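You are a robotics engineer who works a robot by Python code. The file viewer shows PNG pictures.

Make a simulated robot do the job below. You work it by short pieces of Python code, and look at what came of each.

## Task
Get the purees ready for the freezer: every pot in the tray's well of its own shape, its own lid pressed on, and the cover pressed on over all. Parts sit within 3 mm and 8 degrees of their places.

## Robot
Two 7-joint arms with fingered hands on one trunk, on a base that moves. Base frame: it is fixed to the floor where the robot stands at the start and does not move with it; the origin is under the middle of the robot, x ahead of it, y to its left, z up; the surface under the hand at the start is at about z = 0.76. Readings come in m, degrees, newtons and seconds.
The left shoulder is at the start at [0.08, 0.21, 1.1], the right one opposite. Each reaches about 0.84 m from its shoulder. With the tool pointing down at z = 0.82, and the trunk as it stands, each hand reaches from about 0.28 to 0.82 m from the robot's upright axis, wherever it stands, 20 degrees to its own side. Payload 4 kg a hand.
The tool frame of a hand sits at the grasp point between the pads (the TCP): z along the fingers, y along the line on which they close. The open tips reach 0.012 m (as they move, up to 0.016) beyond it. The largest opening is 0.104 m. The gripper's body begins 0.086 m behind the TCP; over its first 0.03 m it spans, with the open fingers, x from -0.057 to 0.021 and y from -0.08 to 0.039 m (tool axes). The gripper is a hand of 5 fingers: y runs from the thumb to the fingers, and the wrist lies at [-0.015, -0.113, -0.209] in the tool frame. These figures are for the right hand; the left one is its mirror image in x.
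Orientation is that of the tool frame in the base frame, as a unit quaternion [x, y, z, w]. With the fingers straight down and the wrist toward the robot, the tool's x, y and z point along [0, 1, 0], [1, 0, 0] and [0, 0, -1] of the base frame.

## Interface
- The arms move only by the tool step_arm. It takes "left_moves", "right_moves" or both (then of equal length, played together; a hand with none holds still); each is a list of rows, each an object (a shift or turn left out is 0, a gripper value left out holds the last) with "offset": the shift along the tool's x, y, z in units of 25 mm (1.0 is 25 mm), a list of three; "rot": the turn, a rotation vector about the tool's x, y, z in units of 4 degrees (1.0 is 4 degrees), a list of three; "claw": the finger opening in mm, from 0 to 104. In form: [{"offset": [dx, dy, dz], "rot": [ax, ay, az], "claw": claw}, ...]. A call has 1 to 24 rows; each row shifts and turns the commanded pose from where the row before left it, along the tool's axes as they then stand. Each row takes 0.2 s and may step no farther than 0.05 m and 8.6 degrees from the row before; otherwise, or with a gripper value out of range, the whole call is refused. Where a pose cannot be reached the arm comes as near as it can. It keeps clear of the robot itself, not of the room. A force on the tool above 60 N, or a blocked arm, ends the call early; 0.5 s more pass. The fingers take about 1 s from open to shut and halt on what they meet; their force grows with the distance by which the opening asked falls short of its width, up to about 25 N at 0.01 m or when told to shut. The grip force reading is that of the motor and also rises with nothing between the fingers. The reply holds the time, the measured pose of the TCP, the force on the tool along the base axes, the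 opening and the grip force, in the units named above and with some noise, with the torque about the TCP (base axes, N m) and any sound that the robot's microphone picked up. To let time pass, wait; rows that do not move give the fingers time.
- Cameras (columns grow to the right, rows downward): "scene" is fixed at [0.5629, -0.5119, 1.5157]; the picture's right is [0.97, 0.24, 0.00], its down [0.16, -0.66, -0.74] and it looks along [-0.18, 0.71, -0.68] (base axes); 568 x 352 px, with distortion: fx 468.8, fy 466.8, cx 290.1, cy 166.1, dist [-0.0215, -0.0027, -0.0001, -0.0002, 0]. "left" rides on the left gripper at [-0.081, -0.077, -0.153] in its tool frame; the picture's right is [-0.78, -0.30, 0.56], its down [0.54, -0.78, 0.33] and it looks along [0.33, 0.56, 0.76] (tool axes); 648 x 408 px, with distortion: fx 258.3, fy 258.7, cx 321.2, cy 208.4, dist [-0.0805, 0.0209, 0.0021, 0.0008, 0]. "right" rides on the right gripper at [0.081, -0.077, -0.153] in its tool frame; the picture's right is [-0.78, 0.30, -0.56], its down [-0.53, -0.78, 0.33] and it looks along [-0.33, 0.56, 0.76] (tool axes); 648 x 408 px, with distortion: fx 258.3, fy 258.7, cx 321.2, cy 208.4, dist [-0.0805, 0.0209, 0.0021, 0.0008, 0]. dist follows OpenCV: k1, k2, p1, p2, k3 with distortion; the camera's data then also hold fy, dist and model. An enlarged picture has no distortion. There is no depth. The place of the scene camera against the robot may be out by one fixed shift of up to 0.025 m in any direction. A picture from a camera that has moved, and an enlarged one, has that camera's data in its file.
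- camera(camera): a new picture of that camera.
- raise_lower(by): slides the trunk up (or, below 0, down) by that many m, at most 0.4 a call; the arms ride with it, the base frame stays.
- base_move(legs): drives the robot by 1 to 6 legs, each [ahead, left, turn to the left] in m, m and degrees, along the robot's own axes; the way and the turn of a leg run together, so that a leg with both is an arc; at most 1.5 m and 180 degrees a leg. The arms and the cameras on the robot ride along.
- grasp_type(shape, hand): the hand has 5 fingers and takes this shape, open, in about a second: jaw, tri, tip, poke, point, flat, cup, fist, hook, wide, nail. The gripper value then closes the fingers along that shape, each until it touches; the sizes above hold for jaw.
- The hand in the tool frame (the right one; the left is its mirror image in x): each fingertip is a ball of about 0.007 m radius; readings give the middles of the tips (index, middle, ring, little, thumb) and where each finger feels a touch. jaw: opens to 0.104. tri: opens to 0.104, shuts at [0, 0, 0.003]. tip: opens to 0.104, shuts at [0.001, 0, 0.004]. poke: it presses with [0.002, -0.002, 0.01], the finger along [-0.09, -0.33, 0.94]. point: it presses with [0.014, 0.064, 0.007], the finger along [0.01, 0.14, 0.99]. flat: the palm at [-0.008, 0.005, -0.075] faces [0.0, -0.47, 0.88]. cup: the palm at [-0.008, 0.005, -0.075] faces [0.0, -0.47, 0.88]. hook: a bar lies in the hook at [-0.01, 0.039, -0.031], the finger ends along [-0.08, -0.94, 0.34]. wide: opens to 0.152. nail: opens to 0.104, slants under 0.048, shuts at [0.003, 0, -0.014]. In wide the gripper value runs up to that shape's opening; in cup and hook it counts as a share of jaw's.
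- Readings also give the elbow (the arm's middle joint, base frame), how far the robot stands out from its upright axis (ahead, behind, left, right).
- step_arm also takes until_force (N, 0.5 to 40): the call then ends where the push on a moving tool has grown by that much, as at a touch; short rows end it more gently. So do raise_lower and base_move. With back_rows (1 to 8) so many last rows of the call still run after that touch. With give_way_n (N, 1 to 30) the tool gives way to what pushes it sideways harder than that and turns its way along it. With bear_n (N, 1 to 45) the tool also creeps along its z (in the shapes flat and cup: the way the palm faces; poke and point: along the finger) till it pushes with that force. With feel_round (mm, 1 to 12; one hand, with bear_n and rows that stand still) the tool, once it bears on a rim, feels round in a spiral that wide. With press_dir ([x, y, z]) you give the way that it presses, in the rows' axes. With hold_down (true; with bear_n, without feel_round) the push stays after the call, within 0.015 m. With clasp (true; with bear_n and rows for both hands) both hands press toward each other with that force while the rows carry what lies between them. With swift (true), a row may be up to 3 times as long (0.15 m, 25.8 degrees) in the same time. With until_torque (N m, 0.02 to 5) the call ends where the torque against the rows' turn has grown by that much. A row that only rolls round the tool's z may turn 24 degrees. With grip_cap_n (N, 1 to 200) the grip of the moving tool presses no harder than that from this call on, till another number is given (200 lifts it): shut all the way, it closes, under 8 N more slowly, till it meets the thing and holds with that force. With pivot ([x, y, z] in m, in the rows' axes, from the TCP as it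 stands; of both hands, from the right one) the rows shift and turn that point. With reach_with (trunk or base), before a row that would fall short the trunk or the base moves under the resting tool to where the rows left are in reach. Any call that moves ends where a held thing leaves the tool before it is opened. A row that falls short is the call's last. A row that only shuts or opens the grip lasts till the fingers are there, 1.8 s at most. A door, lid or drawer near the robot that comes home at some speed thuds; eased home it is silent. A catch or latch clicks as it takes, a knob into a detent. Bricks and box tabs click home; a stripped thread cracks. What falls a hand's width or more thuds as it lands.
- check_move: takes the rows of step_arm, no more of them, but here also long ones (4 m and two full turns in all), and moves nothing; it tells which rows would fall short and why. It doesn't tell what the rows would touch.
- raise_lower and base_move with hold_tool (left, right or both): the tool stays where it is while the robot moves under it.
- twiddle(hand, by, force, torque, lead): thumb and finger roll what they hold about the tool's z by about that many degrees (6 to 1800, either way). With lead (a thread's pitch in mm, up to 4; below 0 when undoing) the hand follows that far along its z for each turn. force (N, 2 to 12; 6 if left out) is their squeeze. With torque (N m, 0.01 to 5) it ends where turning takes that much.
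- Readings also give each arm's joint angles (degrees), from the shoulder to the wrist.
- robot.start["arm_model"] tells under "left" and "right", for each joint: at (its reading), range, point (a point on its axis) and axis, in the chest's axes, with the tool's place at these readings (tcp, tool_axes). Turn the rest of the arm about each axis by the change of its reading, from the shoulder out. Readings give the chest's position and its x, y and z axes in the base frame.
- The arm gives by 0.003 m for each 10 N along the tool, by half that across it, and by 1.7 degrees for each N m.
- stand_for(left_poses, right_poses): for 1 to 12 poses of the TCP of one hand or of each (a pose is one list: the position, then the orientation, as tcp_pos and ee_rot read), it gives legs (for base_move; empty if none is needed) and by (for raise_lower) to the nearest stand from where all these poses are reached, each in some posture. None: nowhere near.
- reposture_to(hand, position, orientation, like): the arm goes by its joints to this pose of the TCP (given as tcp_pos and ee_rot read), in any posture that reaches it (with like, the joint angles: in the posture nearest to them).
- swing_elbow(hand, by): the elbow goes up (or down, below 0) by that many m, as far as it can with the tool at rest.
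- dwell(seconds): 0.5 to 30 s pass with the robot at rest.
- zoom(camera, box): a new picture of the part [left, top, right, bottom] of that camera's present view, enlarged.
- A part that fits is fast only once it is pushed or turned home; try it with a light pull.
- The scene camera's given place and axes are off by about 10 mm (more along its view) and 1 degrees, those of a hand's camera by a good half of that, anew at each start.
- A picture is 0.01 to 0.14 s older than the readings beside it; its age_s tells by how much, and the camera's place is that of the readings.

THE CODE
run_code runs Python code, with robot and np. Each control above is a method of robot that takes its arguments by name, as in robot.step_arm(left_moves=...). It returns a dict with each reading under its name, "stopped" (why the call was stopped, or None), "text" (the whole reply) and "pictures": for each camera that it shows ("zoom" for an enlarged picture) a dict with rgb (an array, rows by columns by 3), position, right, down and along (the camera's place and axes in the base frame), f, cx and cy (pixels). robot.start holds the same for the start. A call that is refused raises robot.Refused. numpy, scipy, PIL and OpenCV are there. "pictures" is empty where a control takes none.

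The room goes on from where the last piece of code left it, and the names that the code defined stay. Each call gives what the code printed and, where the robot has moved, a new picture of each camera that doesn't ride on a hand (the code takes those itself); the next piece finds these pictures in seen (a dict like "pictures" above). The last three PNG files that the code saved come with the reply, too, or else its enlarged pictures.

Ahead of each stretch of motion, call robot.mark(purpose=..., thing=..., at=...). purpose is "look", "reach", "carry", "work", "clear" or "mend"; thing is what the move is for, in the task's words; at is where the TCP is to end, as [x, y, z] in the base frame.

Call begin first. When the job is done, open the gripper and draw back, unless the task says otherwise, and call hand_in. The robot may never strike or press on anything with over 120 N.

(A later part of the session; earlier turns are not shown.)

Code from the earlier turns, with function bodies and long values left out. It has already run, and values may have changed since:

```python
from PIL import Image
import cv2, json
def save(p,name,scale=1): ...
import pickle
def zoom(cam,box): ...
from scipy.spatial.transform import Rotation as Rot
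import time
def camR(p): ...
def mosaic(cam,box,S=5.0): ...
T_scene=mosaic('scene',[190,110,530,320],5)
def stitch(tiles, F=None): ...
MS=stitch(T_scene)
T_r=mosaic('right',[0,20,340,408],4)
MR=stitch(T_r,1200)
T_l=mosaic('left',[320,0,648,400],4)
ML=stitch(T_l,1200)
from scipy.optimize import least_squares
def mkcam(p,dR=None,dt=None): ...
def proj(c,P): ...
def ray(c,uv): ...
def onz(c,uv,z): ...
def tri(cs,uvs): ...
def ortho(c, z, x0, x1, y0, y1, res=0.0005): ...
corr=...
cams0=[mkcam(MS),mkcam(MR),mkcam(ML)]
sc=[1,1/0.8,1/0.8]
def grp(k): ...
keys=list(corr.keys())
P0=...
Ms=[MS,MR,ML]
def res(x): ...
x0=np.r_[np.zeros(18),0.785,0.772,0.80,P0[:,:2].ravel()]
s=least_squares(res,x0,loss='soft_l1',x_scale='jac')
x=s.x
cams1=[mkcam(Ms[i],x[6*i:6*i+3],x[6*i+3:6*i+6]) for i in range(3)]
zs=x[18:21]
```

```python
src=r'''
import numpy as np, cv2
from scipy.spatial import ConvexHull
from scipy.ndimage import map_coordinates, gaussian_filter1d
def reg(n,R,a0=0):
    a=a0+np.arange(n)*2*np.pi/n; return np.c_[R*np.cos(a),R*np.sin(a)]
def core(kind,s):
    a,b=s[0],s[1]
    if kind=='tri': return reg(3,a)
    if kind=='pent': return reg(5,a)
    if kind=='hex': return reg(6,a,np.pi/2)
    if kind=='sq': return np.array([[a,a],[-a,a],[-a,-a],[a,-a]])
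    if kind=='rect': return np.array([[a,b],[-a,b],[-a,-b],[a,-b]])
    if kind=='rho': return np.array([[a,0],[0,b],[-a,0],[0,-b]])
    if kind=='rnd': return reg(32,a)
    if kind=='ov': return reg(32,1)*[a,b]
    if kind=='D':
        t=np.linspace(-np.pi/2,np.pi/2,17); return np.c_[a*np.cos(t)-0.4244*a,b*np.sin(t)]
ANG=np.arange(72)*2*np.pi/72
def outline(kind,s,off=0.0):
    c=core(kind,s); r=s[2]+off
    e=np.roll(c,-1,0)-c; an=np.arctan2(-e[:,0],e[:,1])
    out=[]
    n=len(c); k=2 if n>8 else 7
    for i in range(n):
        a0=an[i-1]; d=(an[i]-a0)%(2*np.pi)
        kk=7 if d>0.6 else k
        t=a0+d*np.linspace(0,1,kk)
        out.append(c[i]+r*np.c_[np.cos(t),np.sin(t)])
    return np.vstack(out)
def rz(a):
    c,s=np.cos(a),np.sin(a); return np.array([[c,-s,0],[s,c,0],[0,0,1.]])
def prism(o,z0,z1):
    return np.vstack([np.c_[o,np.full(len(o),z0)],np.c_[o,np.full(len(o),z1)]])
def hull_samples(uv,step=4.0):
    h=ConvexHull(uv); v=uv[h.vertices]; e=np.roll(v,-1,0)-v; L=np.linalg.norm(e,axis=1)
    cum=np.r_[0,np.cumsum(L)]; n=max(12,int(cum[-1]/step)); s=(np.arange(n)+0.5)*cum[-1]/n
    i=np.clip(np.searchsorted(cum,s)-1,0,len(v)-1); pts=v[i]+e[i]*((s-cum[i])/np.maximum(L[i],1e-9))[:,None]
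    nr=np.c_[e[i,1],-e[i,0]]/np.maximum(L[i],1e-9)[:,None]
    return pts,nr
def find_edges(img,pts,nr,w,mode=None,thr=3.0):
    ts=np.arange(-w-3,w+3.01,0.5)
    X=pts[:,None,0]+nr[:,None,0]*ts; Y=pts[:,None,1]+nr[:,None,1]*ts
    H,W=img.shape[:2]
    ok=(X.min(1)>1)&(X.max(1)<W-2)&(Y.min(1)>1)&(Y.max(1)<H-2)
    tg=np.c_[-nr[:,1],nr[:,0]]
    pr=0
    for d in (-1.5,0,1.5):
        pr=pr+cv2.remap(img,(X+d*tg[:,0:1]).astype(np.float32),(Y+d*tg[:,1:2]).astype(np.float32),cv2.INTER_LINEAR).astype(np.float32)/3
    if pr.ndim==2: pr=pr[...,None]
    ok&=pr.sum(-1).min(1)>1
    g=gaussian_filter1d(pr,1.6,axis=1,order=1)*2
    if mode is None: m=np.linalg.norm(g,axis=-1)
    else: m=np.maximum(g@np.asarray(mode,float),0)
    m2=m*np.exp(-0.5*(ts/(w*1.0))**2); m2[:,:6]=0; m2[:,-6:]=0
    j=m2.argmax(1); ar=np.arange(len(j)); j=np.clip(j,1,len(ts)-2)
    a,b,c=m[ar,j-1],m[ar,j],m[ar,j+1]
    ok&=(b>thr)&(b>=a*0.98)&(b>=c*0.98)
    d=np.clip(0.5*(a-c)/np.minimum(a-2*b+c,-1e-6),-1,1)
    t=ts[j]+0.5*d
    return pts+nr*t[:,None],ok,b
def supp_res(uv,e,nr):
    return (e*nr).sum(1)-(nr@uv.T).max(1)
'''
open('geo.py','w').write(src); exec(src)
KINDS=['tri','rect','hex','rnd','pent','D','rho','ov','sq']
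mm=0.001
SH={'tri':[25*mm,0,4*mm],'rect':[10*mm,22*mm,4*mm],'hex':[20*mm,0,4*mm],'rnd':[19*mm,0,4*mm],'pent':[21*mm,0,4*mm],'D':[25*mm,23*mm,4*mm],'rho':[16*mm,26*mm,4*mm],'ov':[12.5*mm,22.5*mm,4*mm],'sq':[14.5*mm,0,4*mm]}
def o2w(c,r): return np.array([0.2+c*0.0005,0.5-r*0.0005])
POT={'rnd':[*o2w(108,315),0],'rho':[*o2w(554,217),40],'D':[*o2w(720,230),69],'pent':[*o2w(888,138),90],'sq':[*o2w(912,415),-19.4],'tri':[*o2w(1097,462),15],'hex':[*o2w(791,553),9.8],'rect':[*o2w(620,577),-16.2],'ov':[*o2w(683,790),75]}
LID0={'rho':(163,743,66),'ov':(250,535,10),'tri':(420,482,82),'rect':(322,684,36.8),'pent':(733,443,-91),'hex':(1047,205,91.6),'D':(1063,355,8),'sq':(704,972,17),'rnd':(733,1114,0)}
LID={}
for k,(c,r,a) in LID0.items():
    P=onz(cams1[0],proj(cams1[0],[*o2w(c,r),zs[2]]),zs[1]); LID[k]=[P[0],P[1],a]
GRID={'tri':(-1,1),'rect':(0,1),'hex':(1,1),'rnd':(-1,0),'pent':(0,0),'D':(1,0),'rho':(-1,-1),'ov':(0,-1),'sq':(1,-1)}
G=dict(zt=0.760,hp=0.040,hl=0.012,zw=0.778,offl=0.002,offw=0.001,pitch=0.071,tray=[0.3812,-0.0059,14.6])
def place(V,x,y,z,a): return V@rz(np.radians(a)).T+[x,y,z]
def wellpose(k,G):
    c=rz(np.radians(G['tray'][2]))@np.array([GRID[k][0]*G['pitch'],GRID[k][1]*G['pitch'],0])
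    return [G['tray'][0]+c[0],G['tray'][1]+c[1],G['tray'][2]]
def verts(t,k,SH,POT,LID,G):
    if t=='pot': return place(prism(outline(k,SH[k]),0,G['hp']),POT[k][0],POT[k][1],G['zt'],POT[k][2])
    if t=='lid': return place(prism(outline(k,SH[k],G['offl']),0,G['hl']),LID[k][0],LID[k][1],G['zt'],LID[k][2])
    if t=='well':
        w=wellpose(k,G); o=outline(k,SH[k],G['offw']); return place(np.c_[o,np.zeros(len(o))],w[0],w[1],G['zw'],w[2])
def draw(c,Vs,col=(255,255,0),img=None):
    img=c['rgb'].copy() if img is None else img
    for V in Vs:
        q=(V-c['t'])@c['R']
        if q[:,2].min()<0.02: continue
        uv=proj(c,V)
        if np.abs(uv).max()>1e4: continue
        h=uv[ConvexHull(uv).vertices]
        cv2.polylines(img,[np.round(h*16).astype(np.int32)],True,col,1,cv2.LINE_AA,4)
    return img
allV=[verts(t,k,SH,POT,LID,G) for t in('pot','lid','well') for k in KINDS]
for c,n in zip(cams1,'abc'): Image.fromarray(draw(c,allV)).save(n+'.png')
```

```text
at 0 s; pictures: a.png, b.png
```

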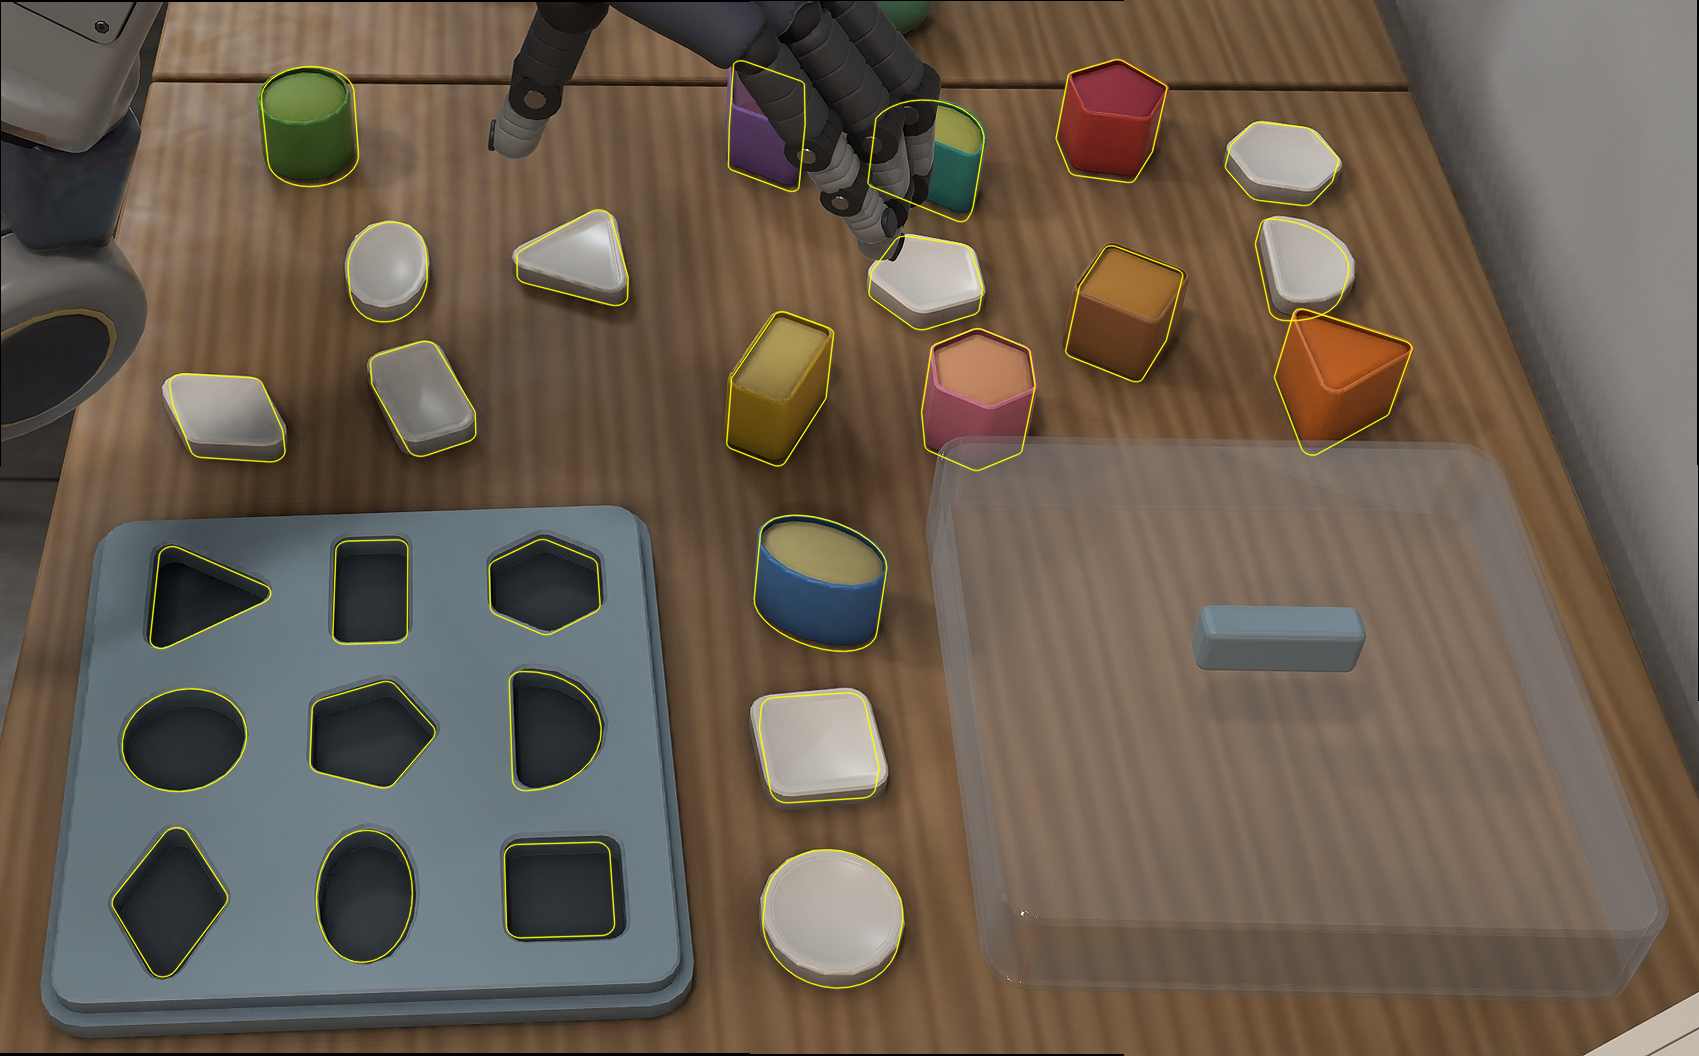

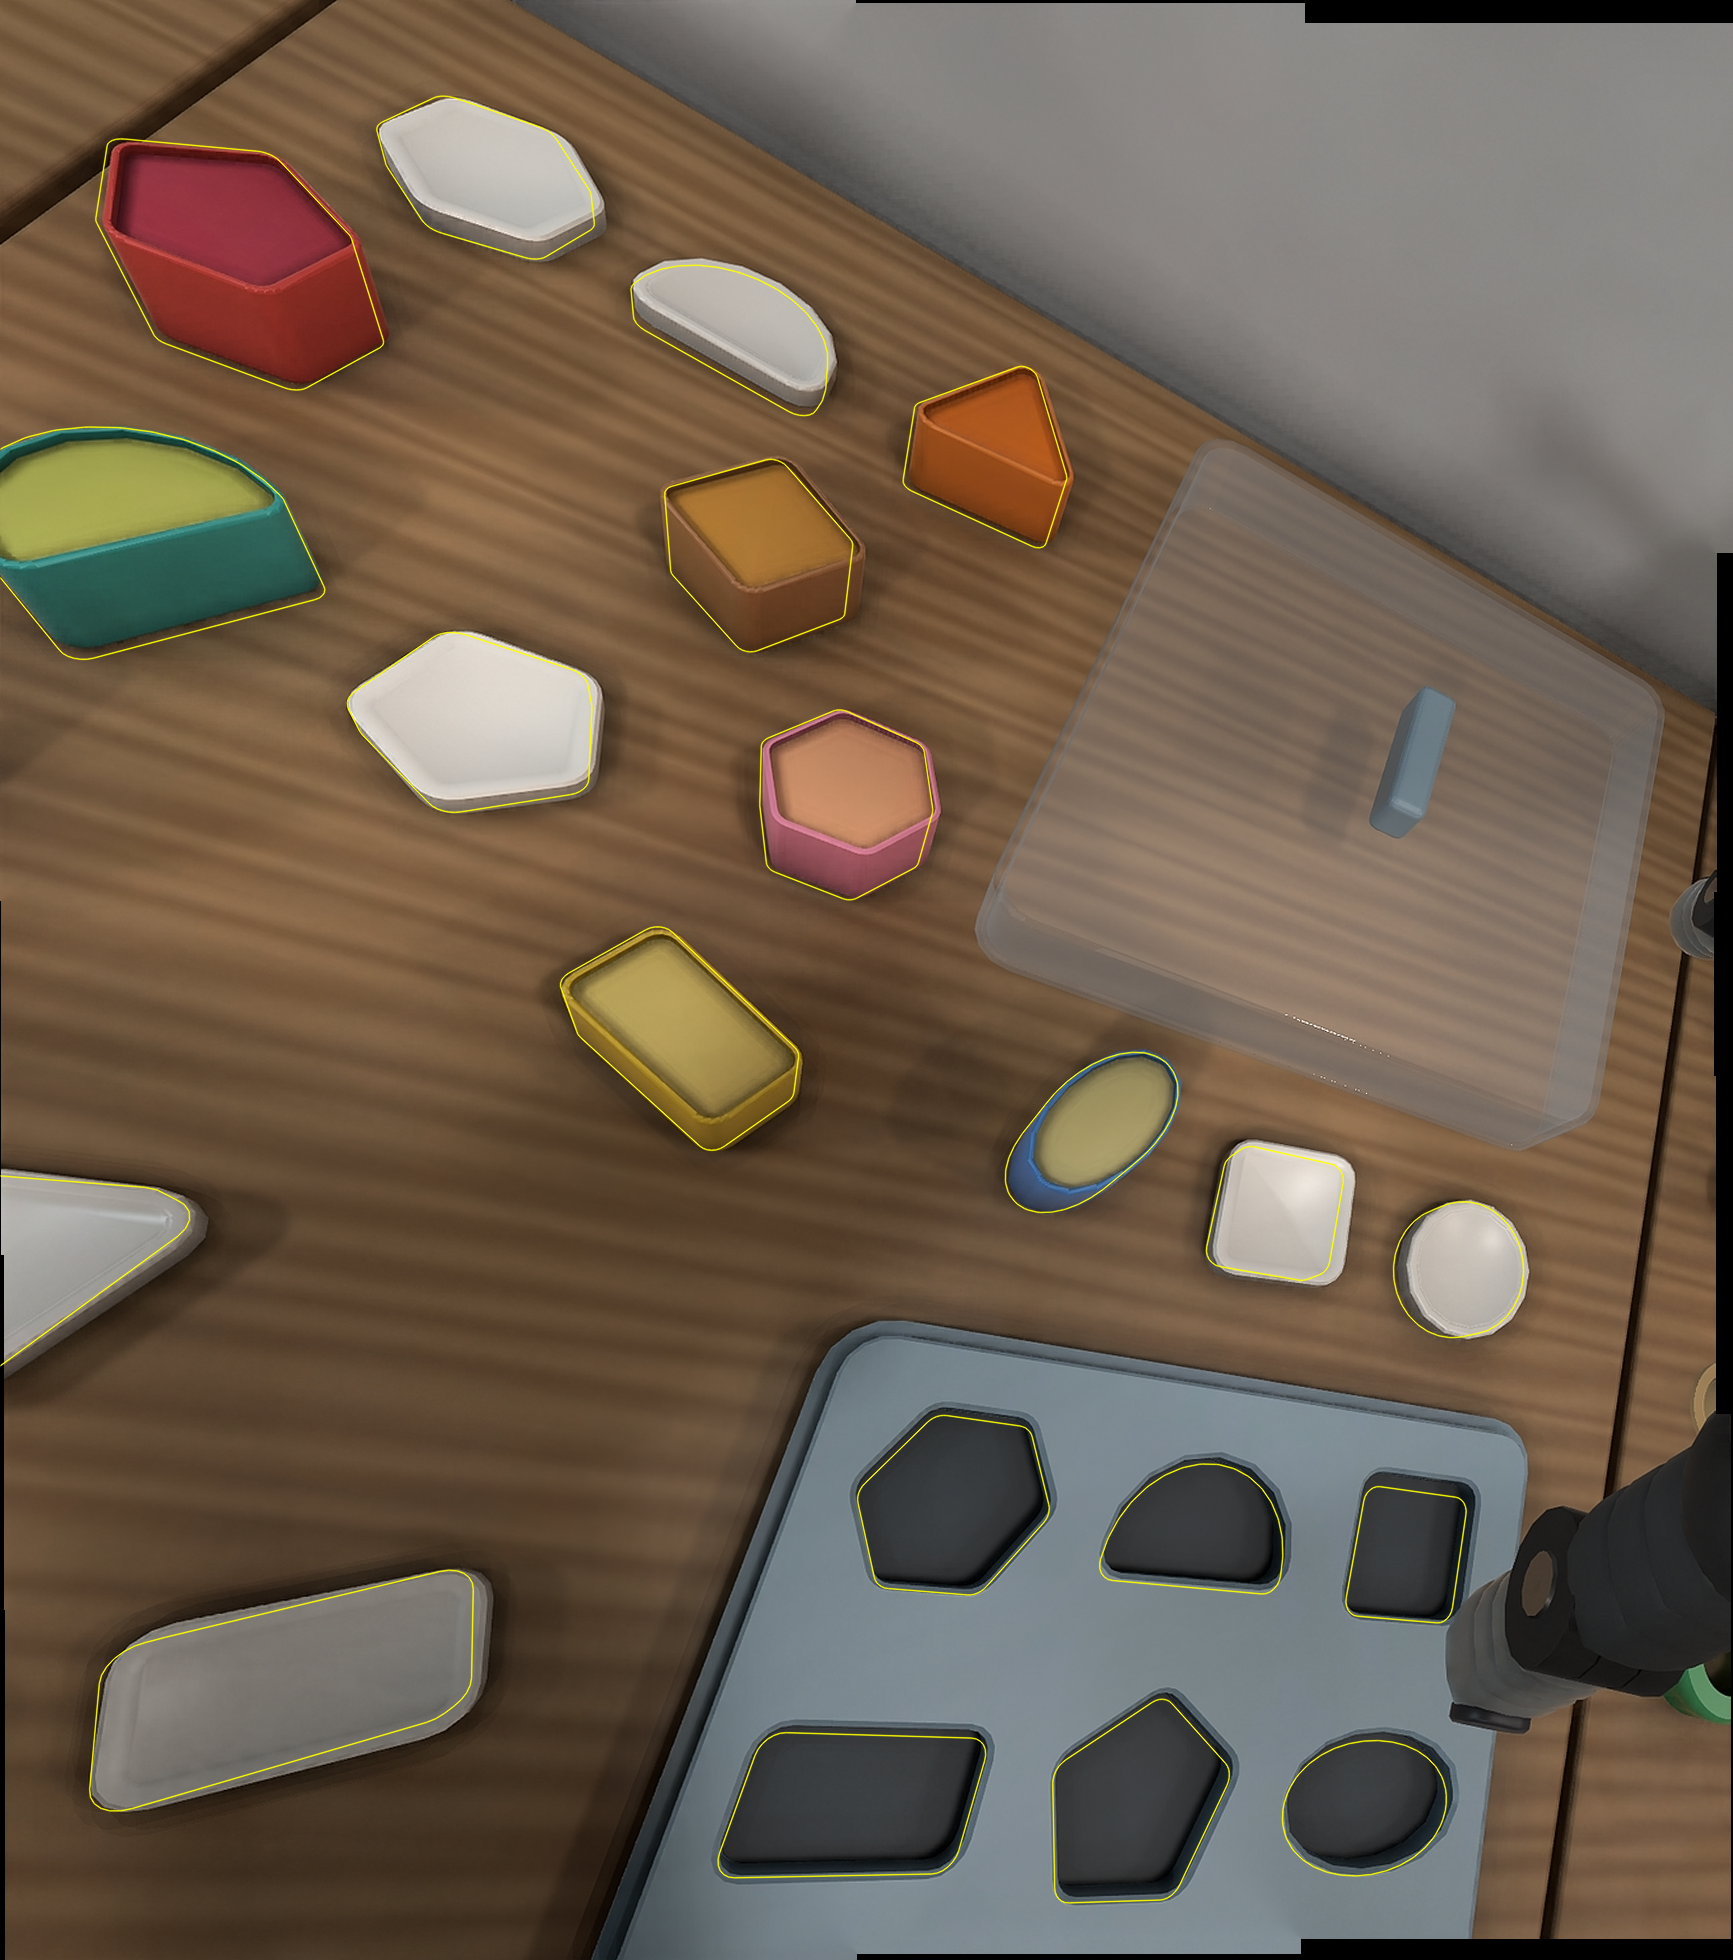

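```python
from scipy.sparse import lil_matrix
from functools import lru_cache
@lru_cache(maxsize=4000)
def _body(k,a,b,r,off,h,cb,ct):
    s=(a,b,r); out=[]
    for z,o in ((0,off-cb),(cb,off),(h-ct,off),(h,off-ct)):
        q=outline(k,s,o); out.append(np.c_[q,np.full(len(q),z)])
    return np.vstack(out)
@lru_cache(maxsize=4000)
def _flat(k,a,b,r,off):
    q=outline(k,(a,b,r),off); return np.c_[q,np.zeros(len(q))]
# parameters in one dict (mm, degrees)
PR={}
for k in KINDS:
    for n,v in zip('abr',SH[k]): PR[f'{k}.{n}']=v*1000
    for t,D in(('pot',POT),('lid',LID)):
        PR[f'{t}.{k}.x']=D[k][0]*1000;PR[f'{t}.{k}.y']=D[k][1]*1000;PR[f'{t}.{k}.a']=D[k][2]
    PR[f'well.{k}.x']=0.;PR[f'well.{k}.y']=0.
PR.update({'zt':761.,'hp':39.,'hl':11.,'zw':778.,'offl':2.5,'offw':1.2,'pitch':71.2,'tray.x':381.5,'tray.y':-5.9,'tray.a':14.6,'cbp':1.5,'ctp':0.5,'cbl':0.3,'ctl':0.7,'sq.a':16.0})
for i,n in enumerate(['scene','right','left']):
    for j in range(3): PR[f'{n}.r{j}']=np.degrees(x[6*i+j]); PR[f'{n}.t{j}']=x[6*i+3+j]*1000
def shp(P,k): return (P[k+'.a']*mm,P[k+'.b']*mm,P[k+'.r']*mm)
def potV(P,k): return _body(k,*shp(P,k),0.0,P['hp']*mm,P['cbp']*mm,P['ctp']*mm)
def lidV(P,k): return _body(k,*shp(P,k),P['offl']*mm,P['hl']*mm,P['cbl']*mm,P['ctl']*mm)
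def wellP(P,k):
    c=rz(np.radians(P['tray.a']))@np.array([GRID[k][0]*P['pitch']+P[f'well.{k}.x'],GRID[k][1]*P['pitch']+P[f'well.{k}.y'],0])
    return np.array([(P['tray.x']+c[0])*mm,(P['tray.y']+c[1])*mm,P['tray.a']])
def objV(P,t,k):
    if t=='pot': return place(potV(P,k),P[f'pot.{k}.x']*mm,P[f'pot.{k}.y']*mm,P['zt']*mm,P[f'pot.{k}.a'])
    if t=='lid': return place(lidV(P,k),P[f'lid.{k}.x']*mm,P[f'lid.{k}.y']*mm,P['zt']*mm,P[f'lid.{k}.a'])
    if t=='well':
        w=wellP(P,k); return place(_flat(k,*shp(P,k),P['offw']*mm),w[0],w[1],P['zw']*mm,w[2])
def q2R(q): return Rot.from_quat(np.array(q,float)).as_matrix()
def mkview(p,cam,rd=None):
    v=dict(cam=cam,R0=camR(p),t0=np.array(p['position'],float),f=p['f'],cx=p['cx'],cy=p['cy'],rgb=p['rgb'])
    if cam!='scene': v['Rt']=q2R(rd[cam+'_ee_rot']); v['pt']=np.array(rd[cam+'_tcp_pos'],float)
    else: v['Rt']=np.eye(3)
    f=cv2.GaussianBlur(p['rgb'].astype(np.float32),(0,0),0.7)
    L=np.log(f+12); ch=np.dstack([L[...,0]-L[...,1],L[...,2]-L[...,1],0.5*(L[...,0]-L[...,2]),0.22*L.mean(-1)])*100+500
    ch[p['rgb'].sum(-1)==0]=0
    v['ch']=ch.astype(np.float32); v['lum']=f.mean(-1)
    return v
def vcam(P,v):
    n=v['cam']; dr=np.radians([P[f'{n}.r{j}'] for j in range(3)]); dt=np.array([P[f'{n}.t{j}'] for j in range(3)])*mm
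    dr=v['Rt']@dr; dt=v['Rt']@dt
    if 'id' in v and f"v{v['id']}.r0" in P:
        i=v['id']; dr=dr+np.radians([P[f'v{i}.r{j}'] for j in range(3)]); dt=dt+np.array([P[f'v{i}.t{j}'] for j in range(3)])*mm
    return dict(R=cv2.Rodrigues(dr)[0]@v['R0'],t=v['t0']+dt,f=v['f'],cx=v['cx'],cy=v['cy'],rgb=v['rgb'])
VS=mkview(MS,'scene');VR=mkview(MR,'right',robot.start);VL=mkview(ML,'left',robot.start)
for n,v in(('right',VR),('left',VL)):
    for c in 'rt':
        w=v['Rt'].T@np.array([PR[f'{n}.{c}{j}'] for j in range(3)])
        for j in range(3): PR[f'{n}.{c}{j}']=w[j]
class Track(dict):
    def __init__(s,d): super().__init__(d); s.used=set()
    def __getitem__(s,k): s.used.add(k); return super().__getitem__(k)
def measure(P,v,fn,w,kind='ch',step=5,mask=None,thr=None):
    c=vcam(P,v); V=fn(P)
    if ((V-c['t'])@c['R'])[:,2].min()<0.03: return None
    uv=proj(c,V); H,W=v['rgb'].shape[:2]
    if uv[:,0].max()<0 or uv[:,0].min()>W or uv[:,1].max()<0 or uv[:,1].min()>H or np.abs(uv).max()>8000: return None
    pts,nr=hull_samples(uv,step)
    if kind=='ch': e,ok,b=find_edges(v['ch'],pts,nr,w,None,thr or 2.0)
    else: e,ok,b=find_edges(v['lum'],pts,nr,w,[1.0],thr or 3.0)
    m=v.get('mask') if mask is None else mask
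    if m is not None:
        ok&=~m[np.clip(pts[:,1].astype(int),0,H-1),np.clip(pts[:,0].astype(int),0,W-1)]
    if ok.sum()<8: return None
    return dict(v=v,fn=fn,e=e[ok],n=nr[ok],tot=len(pts))
def obsres(P,o):
    r=supp_res(proj(vcam(P,o['v']),o['fn'](P)),o['e'],o['n']); return r
def solve(P,obs,free,pri={},sig=1.0,iters=6,cov=False):
    P=dict(P); free=list(free); ix={k:i for i,k in enumerate(free)}; n=len(free)
    deps=[]
    for o in obs:
        T=Track(P); obsres(T,o); deps.append([k for k in T.used if k in ix])
    for it in range(iters):
        Hs=np.zeros((n,n)); g=np.zeros(n)
        for o,d in zip(obs,deps):
            if not d: continue
            r=obsres(P,o); J=np.zeros((len(r),len(d)))
            for j,k in enumerate(d):
                old=P[k]; P[k]=old+0.02; J[:,j]=(obsres(P,o)-r)/0.02; P[k]=old
            sg=sig*o.get('sg',1); w=o.get('w',0.15)/(1+(r/sg)**2)/sg**2
            ii=[ix[k] for k in d]; Hs[np.ix_(ii,ii)]+=J.T@(J*w[:,None]); g[ii]+=J.T@(w*r)
        for k,(m,s) in pri.items():
            if k in ix: Hs[ix[k],ix[k]]+=1/s**2; g[ix[k]]+=(P[k]-m)/s**2
        Hs+=np.eye(n)*1e-4
        dx=-np.linalg.solve(Hs,g)
        for k in free: P[k]+=dx[ix[k]]
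        if np.abs(dx).max()<0.01: break
    if cov: return P,dict(zip(free,np.sqrt(np.diag(np.linalg.inv(Hs)))))
    return P
def polymask(v,polys):
    m=np.zeros(v['rgb'].shape[:2],np.uint8)
    for p in polys: cv2.fillPoly(m,[np.array(p,np.int32)],1)
    return m>0
VS['mask']=polymask(VS,[[(715,0),(735,85),(795,180),(860,265),(915,265),(940,200),(948,60),(900,0)],[(935,430),(1500,435),(1500,500),(935,500)],[(1285,300),(1340,300),(1340,325),(1285,325)]])
VR['mask']=polymask(VR,[[(1435,1570),(1733,1400),(1733,1750),(1435,1750)]])
OBJ=[(t,k) for t in('pot','lid','well') for k in KINDS]
def ofn(t,k): return lambda P: objV(P,t,k)
def getobs(P,views,objs,w):
    obs=[]
    for v in views:
        for t,k in objs:
            o=measure(P,v,ofn(t,k),w,'lum' if t=='well' else 'ch')
            if o: o['name']=(v['cam'],t,k); obs.append(o)
    return obs
PRI={}
for j in range(3):
    PRI[f'scene.r{j}']=(0,0.7);PRI[f'scene.t{j}']=(0,14)
    for n in('left','right'): PRI[f'{n}.r{j}']=(0,0.45);PRI[f'{n}.t{j}']=(0,3.5)
for k in KINDS:
    PRI[k+'.r']=(4,1.0);PRI[f'well.{k}.x']=(0,1.0);PRI[f'well.{k}.y']=(0,1.0)
PRI[f'rnd.r']=(4,0.01);PRI['ov.r']=(4,0.01);PRI['pot.rnd.a']=(0,0.01);PRI['lid.rnd.a']=(0,0.01)
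PRI.update({'cbp':(1.5,1),'ctp':(0.5,0.2),'cbl':(0.3,0.2),'ctl':(0.7,0.3)})
t0=time.time()
for w,sg in((12,4),(8,2),(5,1.2),(4,1)):
    obs0=getobs(PR,[VS,VR,VL],OBJ,w)
    PR,cv_=solve(PR,obs0,PR.keys(),PRI,sg,4,True)
    r=np.concatenate([obsres(PR,o) for o in obs0]); print(w,len(obs0),np.median(np.abs(r)),time.time()-t0)
print({k:round(v,2) for k,v in PR.items()})
print({k:round(v,2) for k,v in cv_.items() if k[:4] in('scen','left','righ','tray','zt')})
allV=[objV(PR,t,k) for t,k in OBJ]
for v,n in zip([VS,VR,VL],'abc'): Image.fromarray(draw(vcam(PR,v),allV)).save(n+'.jpg'); 
Image.fromarray(draw(vcam(PR,VS),allV)).save('a.png')
Image.fromarray(draw(vcam(PR,VL),allV)[:1300]).save('b.png')
```

```text
12 65 0.7376985711824204 2.0405359268188477
8 65 0.5130278225191613 3.8306803703308105
5 65 0.3685248659711533 5.57917046546936
4 65 0.29623653707042763 7.342388153076172
{'tri.a': np.float64(22.97), 'tri.b': np.float64(0.0), 'tri.r': np.float64(5.65), 'pot.tri.x': np.float64(743.81), 'pot.tri.y': np.float64(266.42), 'pot.tri.a': np.float64(15.63), 'lid.tri.x': np.float64(401.64), 'lid.tri.y': np.float64(288.11), 'lid.tri.a': np.float64(80.73), 'well.tri.x': np.float64(0.13), 'well.tri.y': np.float64(0.1), 'rect.a': np.float64(8.82), 'rect.b': np.float64(20.71), 'rect.r': np.float64(5.86), 'pot.rect.x': np.float64(505.98), 'pot.rect.y': np.float64(210.31), 'pot.rect.a': np.float64(-15.67), 'lid.rect.x': np.float64(351.27), 'lid.rect.y': np.float64(183.53), 'lid.rect.a': np.float64(33.71), 'well.rect.x': np.float64(0.12), 'well.rect.y': np.float64(-0.0), 'hex.a': np.float64(19.08), 'hex.b': np.float64(0.0), 'hex.r': np.float64(5.37), 'pot.hex.x': np.float64(592.72), 'pot.hex.y': np.float64(221.93), 'pot.hex.a': np.float64(14.26), 'lid.hex.x': np.float64(725.84), 'lid.hex.y':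 np.float64(429.7), 'lid.hex.a': np.float64(91.14), 'well.hex.x': np.float64(0.13), 'well.hex.y': np.float64(-0.15), 'rnd.a': np.float64(18.79), 'rnd.b': np.float64(0.0), 'rnd.r': np.float64(4.0), 'pot.rnd.x': np.float64(251.95), 'pot.rnd.y': np.float64(340.96), 'pot.rnd.a': np.float64(0.0), 'lid.rnd.x': np.float64(562.86), 'lid.rnd.y': np.float64(-38.53), 'lid.rnd.a': np.float64(-0.0), 'well.rnd.x': np.float64(-0.01), 'well.rnd.y': np.float64(0.11), 'pent.a': np.float64(19.28), 'pent.b': np.float64(0.0), 'pent.r': np.float64(5.8), 'pot.pent.x': np.float64(641.42), 'pot.pent.y': np.float64(428.32), 'pot.pent.a': np.float64(91.05), 'lid.pent.x': np.float64(563.83), 'lid.pent.y': np.float64(308.26), 'lid.pent.a': np.float64(-92.77), 'well.pent.x': np.float64(-0.04), 'well.pent.y': np.float64(0.02), 'D.a': np.float64(21.8), 'D.b': np.float64(21.56), 'D.r': np.float64(5.48), 'pot.D.x': np.float64(558.0), 'pot.D.y': np.float64(384.62), 'pot.D.a': np.float64(69.29), 'lid.D.x': np.float64(736.19), 'lid.D.y': np.float64(354.72), 'lid.D.a': np.float64(8.28), 'well.D.x': np.float64(0.1), 'well.D.y': np.float64(-0.12), 'rho.a': np.float64(15.32), 'rho.b': np.float64(25.57), 'rho.r': np.float64(4.88), 'pot.rho.x': np.float64(474.17), 'pot.rho.y': np.float64(389.55), 'pot.rho.a': np.float64(41.64), 'lid.rho.x': np.float64(269.4), 'lid.rho.y': np.float64(153.72), 'lid.rho.a': np.float64(67.89), 'well.rho.x': np.float64(-0.12), 'well.rho.y': np.float64(0.12), 'ov.a': np.float64(12.92), 'ov.b': np.float64(23.09), 'ov.r': np.float64(4.0), 'pot.ov.x': np.float64(538.56), 'pot.ov.y': np.float64(104.98), 'pot.ov.a': np.float64(76.68), 'lid.ov.x': np.float64(314.87), 'lid.ov.y': np.float64(261.14), 'lid.ov.a': np.float64(12.84), 'well.ov.x': np.float64(-0.18), 'well.ov.y': np.float64(0.03),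 'sq.a': np.float64(14.81), 'sq.b': np.float64(0.0), 'sq.r': np.float64(5.79), 'pot.sq.x': np.float64(652.22), 'pot.sq.y': np.float64(290.09), 'pot.sq.a': np.float64(-19.69), 'lid.sq.x': np.float64(548.33), 'lid.sq.y': np.float64(34.33), 'lid.sq.a': np.float64(19.61), 'well.sq.x': np.float64(-0.13), 'well.sq.y': np.float64(-0.1), 'zt': np.float64(764.62), 'hp': np.float64(37.13), 'hl': np.float64(10.11), 'zw': np.float64(781.09), 'offl': np.float64(3.08), 'offw': np.float64(0.74), 'pitch': np.float64(71.17), 'tray.x': np.float64(380.35), 'tray.y': np.float64(-4.45), 'tray.a': np.float64(15.05), 'cbp': np.float64(1.64), 'ctp': np.float64(0.5), 'cbl': np.float64(0.28), 'ctl': np.float64(0.72), 'scene.r0': np.float64(-0.63), 'scene.t0': np.float64(-1.21), 'scene.r1': np.float64(0.79), 'scene.t1': np.float64(2.38), 'scene.r2': np.float64(-0.66), 'scene.t2': np.float64(-0.98), 'right.r0': np.float64(0.14), 'right.t0': np.float64(1.42), 'right.r1': np.float64(0.25), 'right.t1': np.float64(1.05), 'right.r2': np.float64(-0.46), 'right.t2': np.float64(-1.64), 'left.r0': np.float64(0.06), 'left.t0': np.float64(-3.44), 'left.r1': np.float64(0.62), 'left.t1': np.float64(-1.84), 'left.r2': np.float64(0.48), 'left.t2': np.float64(1.58)}
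{'zt': np.float64(5.59), 'tray.x': np.float64(2.55), 'tray.y': np.float64(3.38), 'tray.a': np.float64(0.27), 'scene.r0': np.float64(0.04), 'scene.t0': np.float64(4.27), 'scene.r1': np.float64(0.04), 'scene.t1': np.float64(8.73), 'scene.r2': np.float64(0.23), 'scene.t2': np.float64(4.39), 'right.r0': np.float64(0.06), 'right.t0': np.float64(2.35), 'right.r1': np.float64(0.05), 'right.t1': np.float64(2.44), 'right.r2': np.float64(0.23), 'right.t2': np.float64(2.44), 'left.r0': np.float64(0.05), 'left.t0': np.float64(2.6), 'left.r1': np.float64(0.04), 'left.t1': np.float64(2.53), 'left.r2': np.float64(0.22), 'left.t2': np.float64(2.44)}
at 0 s; pictures: a.png, b.png
```

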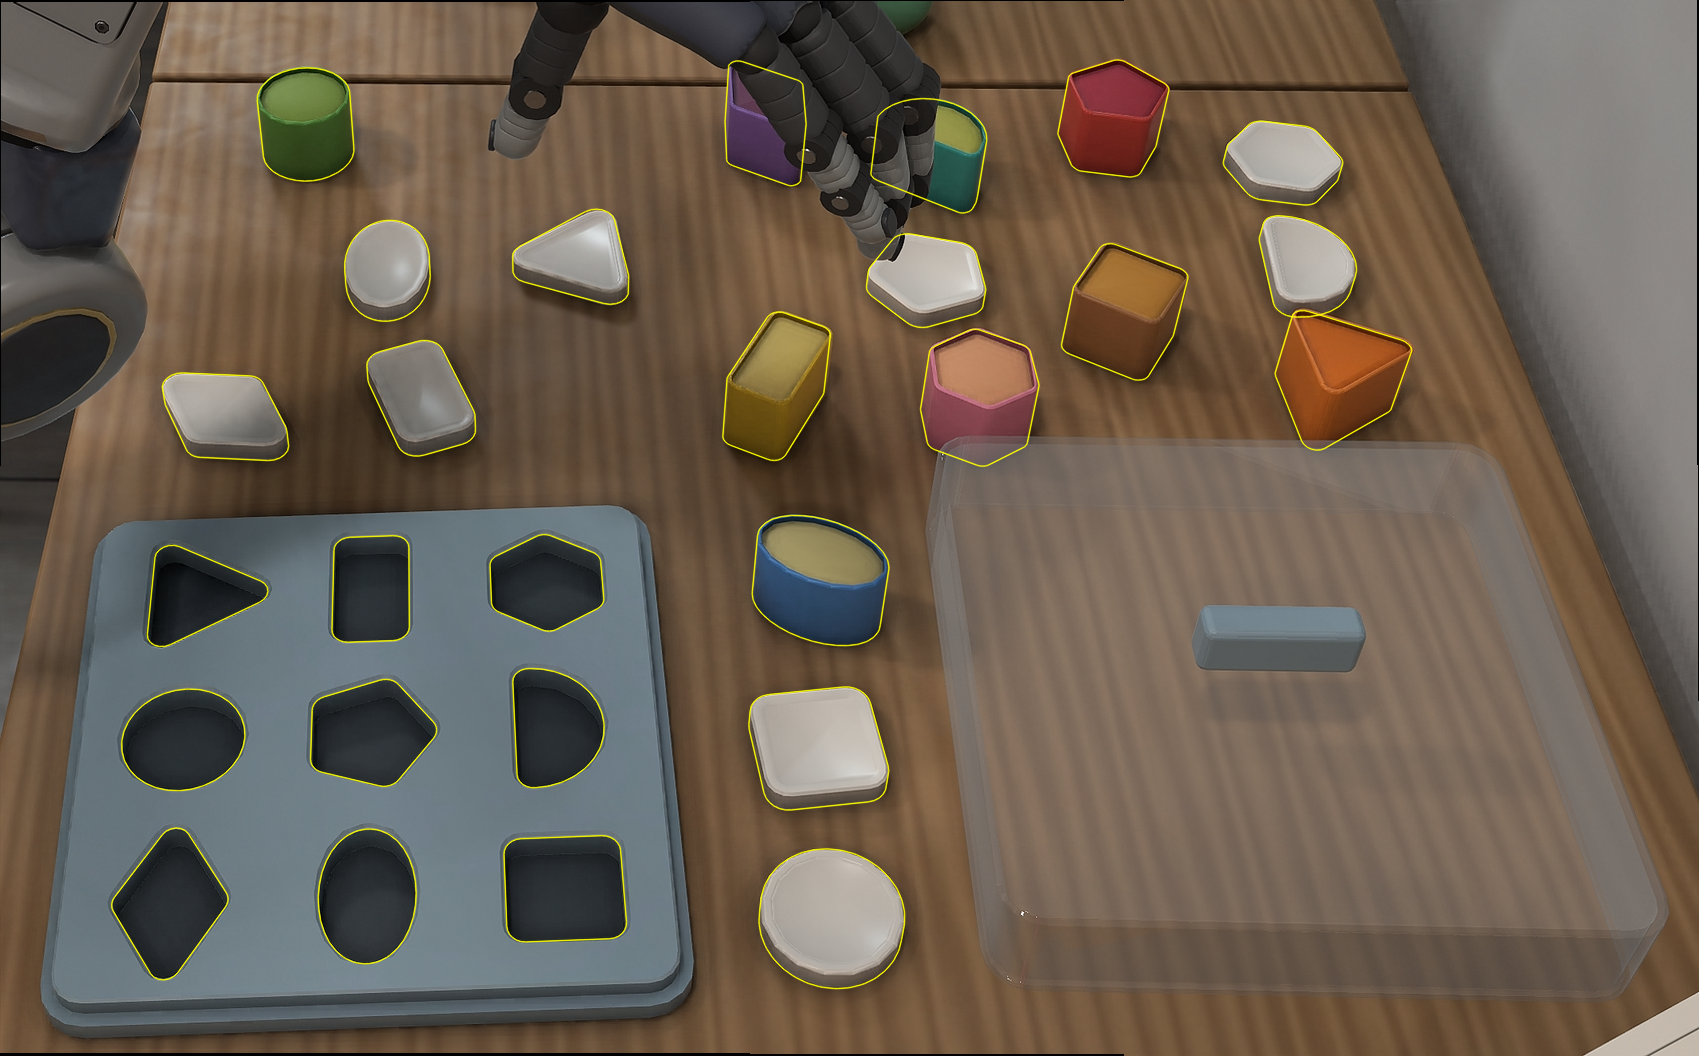

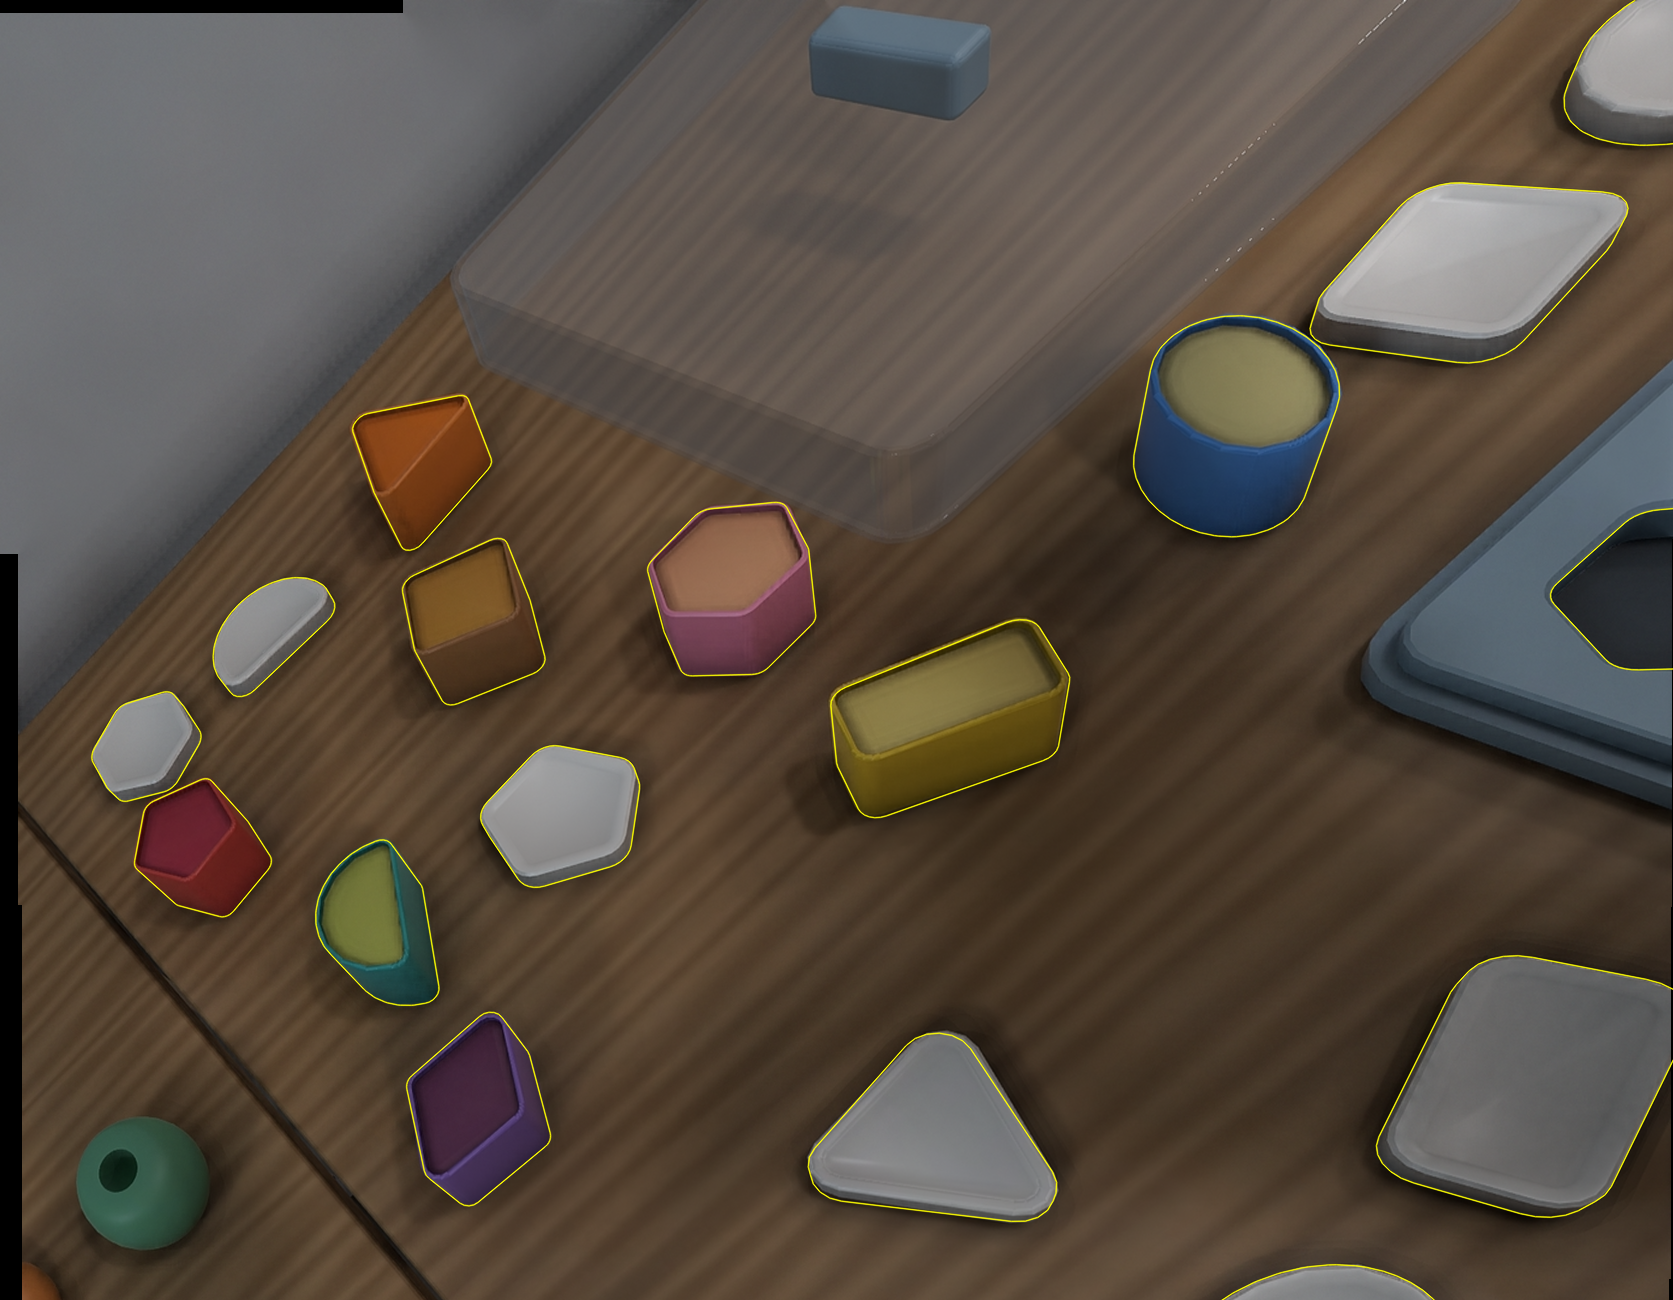

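```python
AM=robot.start['arm_model']
R0T=np.array([[0,1,0],[1,0,0],[0,0,-1.]])
def Rpsi(psi): return rz(np.radians(psi))@R0T
def rod(ax,a):
    return cv2.Rodrigues(np.asarray(ax,float)*a)[0]
class Arm:
    def __init__(s,h):
        m=AM[h]; s.at=np.array(m['at']); s.rng=np.array(m['range']); s.pt=np.array(m['point']); s.ax=np.array(m['axis']); s.ax/=np.linalg.norm(s.ax,axis=1)[:,None]
        s.tcp=np.array(m['tcp']); s.RT=np.array(m['tool_axes']).T
    def fk(s,q):
        R=np.eye(3); t=np.zeros(3); P=[];A=[]
        for i in range(7):
            P.append(R@s.pt[i]+t); A.append(R@s.ax[i])
            Ri=rod(s.ax[i],np.radians(q[i]-s.at[i])); t=R@(s.pt[i]-Ri@s.pt[i])+t; R=R@Ri
        return R@s.tcp+t,R@s.RT,np.array(P),np.array(A)
    def ik(s,p,R,q0,it=60,marg=2):
        q=np.array(q0,float); lo=s.rng[:,0]+marg; hi=s.rng[:,1]-marg; q=np.clip(q,lo,hi); mid=(lo+hi)/2; half=(hi-lo)/2
        for n in range(it):
            pp,RR,P,A=s.fk(q); e=np.r_[p-pp,0.3*cv2.Rodrigues(R@RR.T)[0].ravel()]
            J=np.vstack([np.cross(A,pp-P).T,0.3*A.T])
            u=(q-mid)/half; gr=-0.15*u**7 if n<it-15 else 0*u
            free=np.ones(7,bool)
            for _ in range(3):
                Jf=J*free; Ji=Jf.T@np.linalg.inv(Jf@Jf.T+1e-4*np.eye(6))
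                dq=Ji@e+(np.eye(7)-Ji@Jf)@(gr*free)
                qn=q+np.degrees(dq); bad=((qn<lo)&(q<=lo+1e-6))|((qn>hi)&(q>=hi-1e-6))
                if not (bad&free).any(): break
                free&=~bad
            dq=dq*min(1,0.3/max(1e-9,np.abs(dq).max())); q=np.clip(q+np.degrees(dq),lo,hi)
        return q,np.linalg.norm(e)
ARM={h:Arm(h) for h in('left','right')}
CH=np.array(robot.start['chest position'])
def scan(h,p,dz=0,dx=0,dy=0):
    a=ARM[h]; pc=np.array(p)-CH-[dx,dy,dz]; out={}
    base=-30 if h=='left' else 30
    q0,e=a.ik(pc,Rpsi(base),a.at,80)
    for d in(1,-1):
        q=q0
        for i in range(0,13):
            psi=base+d*15*i; q,e=a.ik(pc,Rpsi(psi),q,30); out[psi]=(e,q.copy())
    return out
def rng(out): 
    ks=sorted(out); return ''.join('#' if out[k][0]<0.001 else '.' for k in ks),ks[0],ks[-1]
for h in('left','right'):
  for n,p in [('tray c',[0.38,0,0.8]),('w rho',[0.33,-0.09,0.8]),('w tri',[0.293,0.046,0.8]),('w hex',[0.43,0.083,0.8]),('w sq',[0.467,-0.055,0.8]),('tri',[0.744,0.266,0.79]),('lidhex',[0.726,0.43,0.77]),('rnd',[0.252,0.341,0.79]),('lidrho',[0.27,0.154,0.77]),('D',[0.558,0.385,0.79]),('cover',[0.71,0.06,0.82])]:
    print(h,n.ljust(8),*rng(scan(h,p)))
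```

```text
left tray c   #####################.... -210 150
left w rho    ####################..... -210 150
left w tri    ######################... -210 150
left w hex    ######################### -210 150
left w sq     #######################.. -210 150
left tri      ............######....... -210 150
left lidhex   ..............####....... -210 150
left rnd      ########.....#########... -210 150
left lidrho   ......################### -210 150
left D        ........################# -210 150
left cover    ..........########....... -210 150
right tray c   ######################### -150 210
right w rho    ######################### -150 210
right w tri    #####...################# -150 210
right w hex    .######################## -150 210
right w sq     ######################### -150 210
right tri      ......................... -150 210
right lidhex   ......................... -150 210
right rnd      .........############.... -150 210
right lidrho   ..####################### -150 210
right D        ......................... -150 210
right cover    .........#####........... -150 210
at 0 s; pictures: none, as the robot has not moved
```

```python
robot.mark(purpose='reach',thing='rectangular pot',at=[0.506,0.210,0.80])
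r=robot.grasp_type(shape='tri',hand='left'); print(r['text'])
last=r
p=robot.camera(camera='left')['pictures']['left']; save(p,'a.png',2)
```

```text
t: 0.9
left_tcp_pos: [0.3845, 0.4448, 1.0413]
left_ee_rot: [0.707, 0.707, -0.002, -0.001]
left_force: [1.0, 1.2, 0.4]
left_torque: [0.01, -0.01, -0.01]
left_gripper_width: 0.102
left_gripper_force: 0.2
left_shape: tri
left_fingertips: [[-0.0089, 0.0586, 0.0029], [0.0091, 0.0591, 0.0042], [0.0246, -0.008, -0.05], [0.0365, -0.009, -0.0561], [-0.0004, -0.0589, 0.0028]]
left_joint angles: [76.4, 70.5, -27.8, 102.1, 69.4, -115.4, 1.1]
left_elbow: [0.1351, 0.4816, 0.9846]
right_tcp_pos: [0.4926, 0.0476, 1.0456]
right_ee_rot: [0.707, 0.707, -0.001, 0.0]
right_force: [-0.3, 0.8, 0.5]
right_torque: [-0.01, 0.02, 0.0]
right_gripper_width: 0.1035
right_gripper_force: 0.0
right_shape: jaw
right_fingertips: [[0.0054, 0.0578, 0.0028], [-0.0116, 0.0595, 0.0039], [-0.0279, 0.0591, 0.0001], [-0.0428, 0.0575, -0.0189], [0.0, -0.0588, 0.0019]]
right_joint angles: [-50.8, 71.0, 16.0, 85.6, -43.6, -115.4, 7.8]
right_elbow: [0.249, 0.0087, 0.9814]
trunk travel left (down, up): [-0.475, 0.365]
robot x, y, heading: [0.0037, 0.0028, 0.1]
stands out: [0.569, 0.27, 0.548, 0.299]
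chest position: [0.0022, 0.0017, 1.0999]
chest axes: [[1.0, 0.0, -0.0021], [0.0, 1.0, -0.002], [0.0021, 0.002, 1.0]]
at 1 s; pictures: scene, a.png
```

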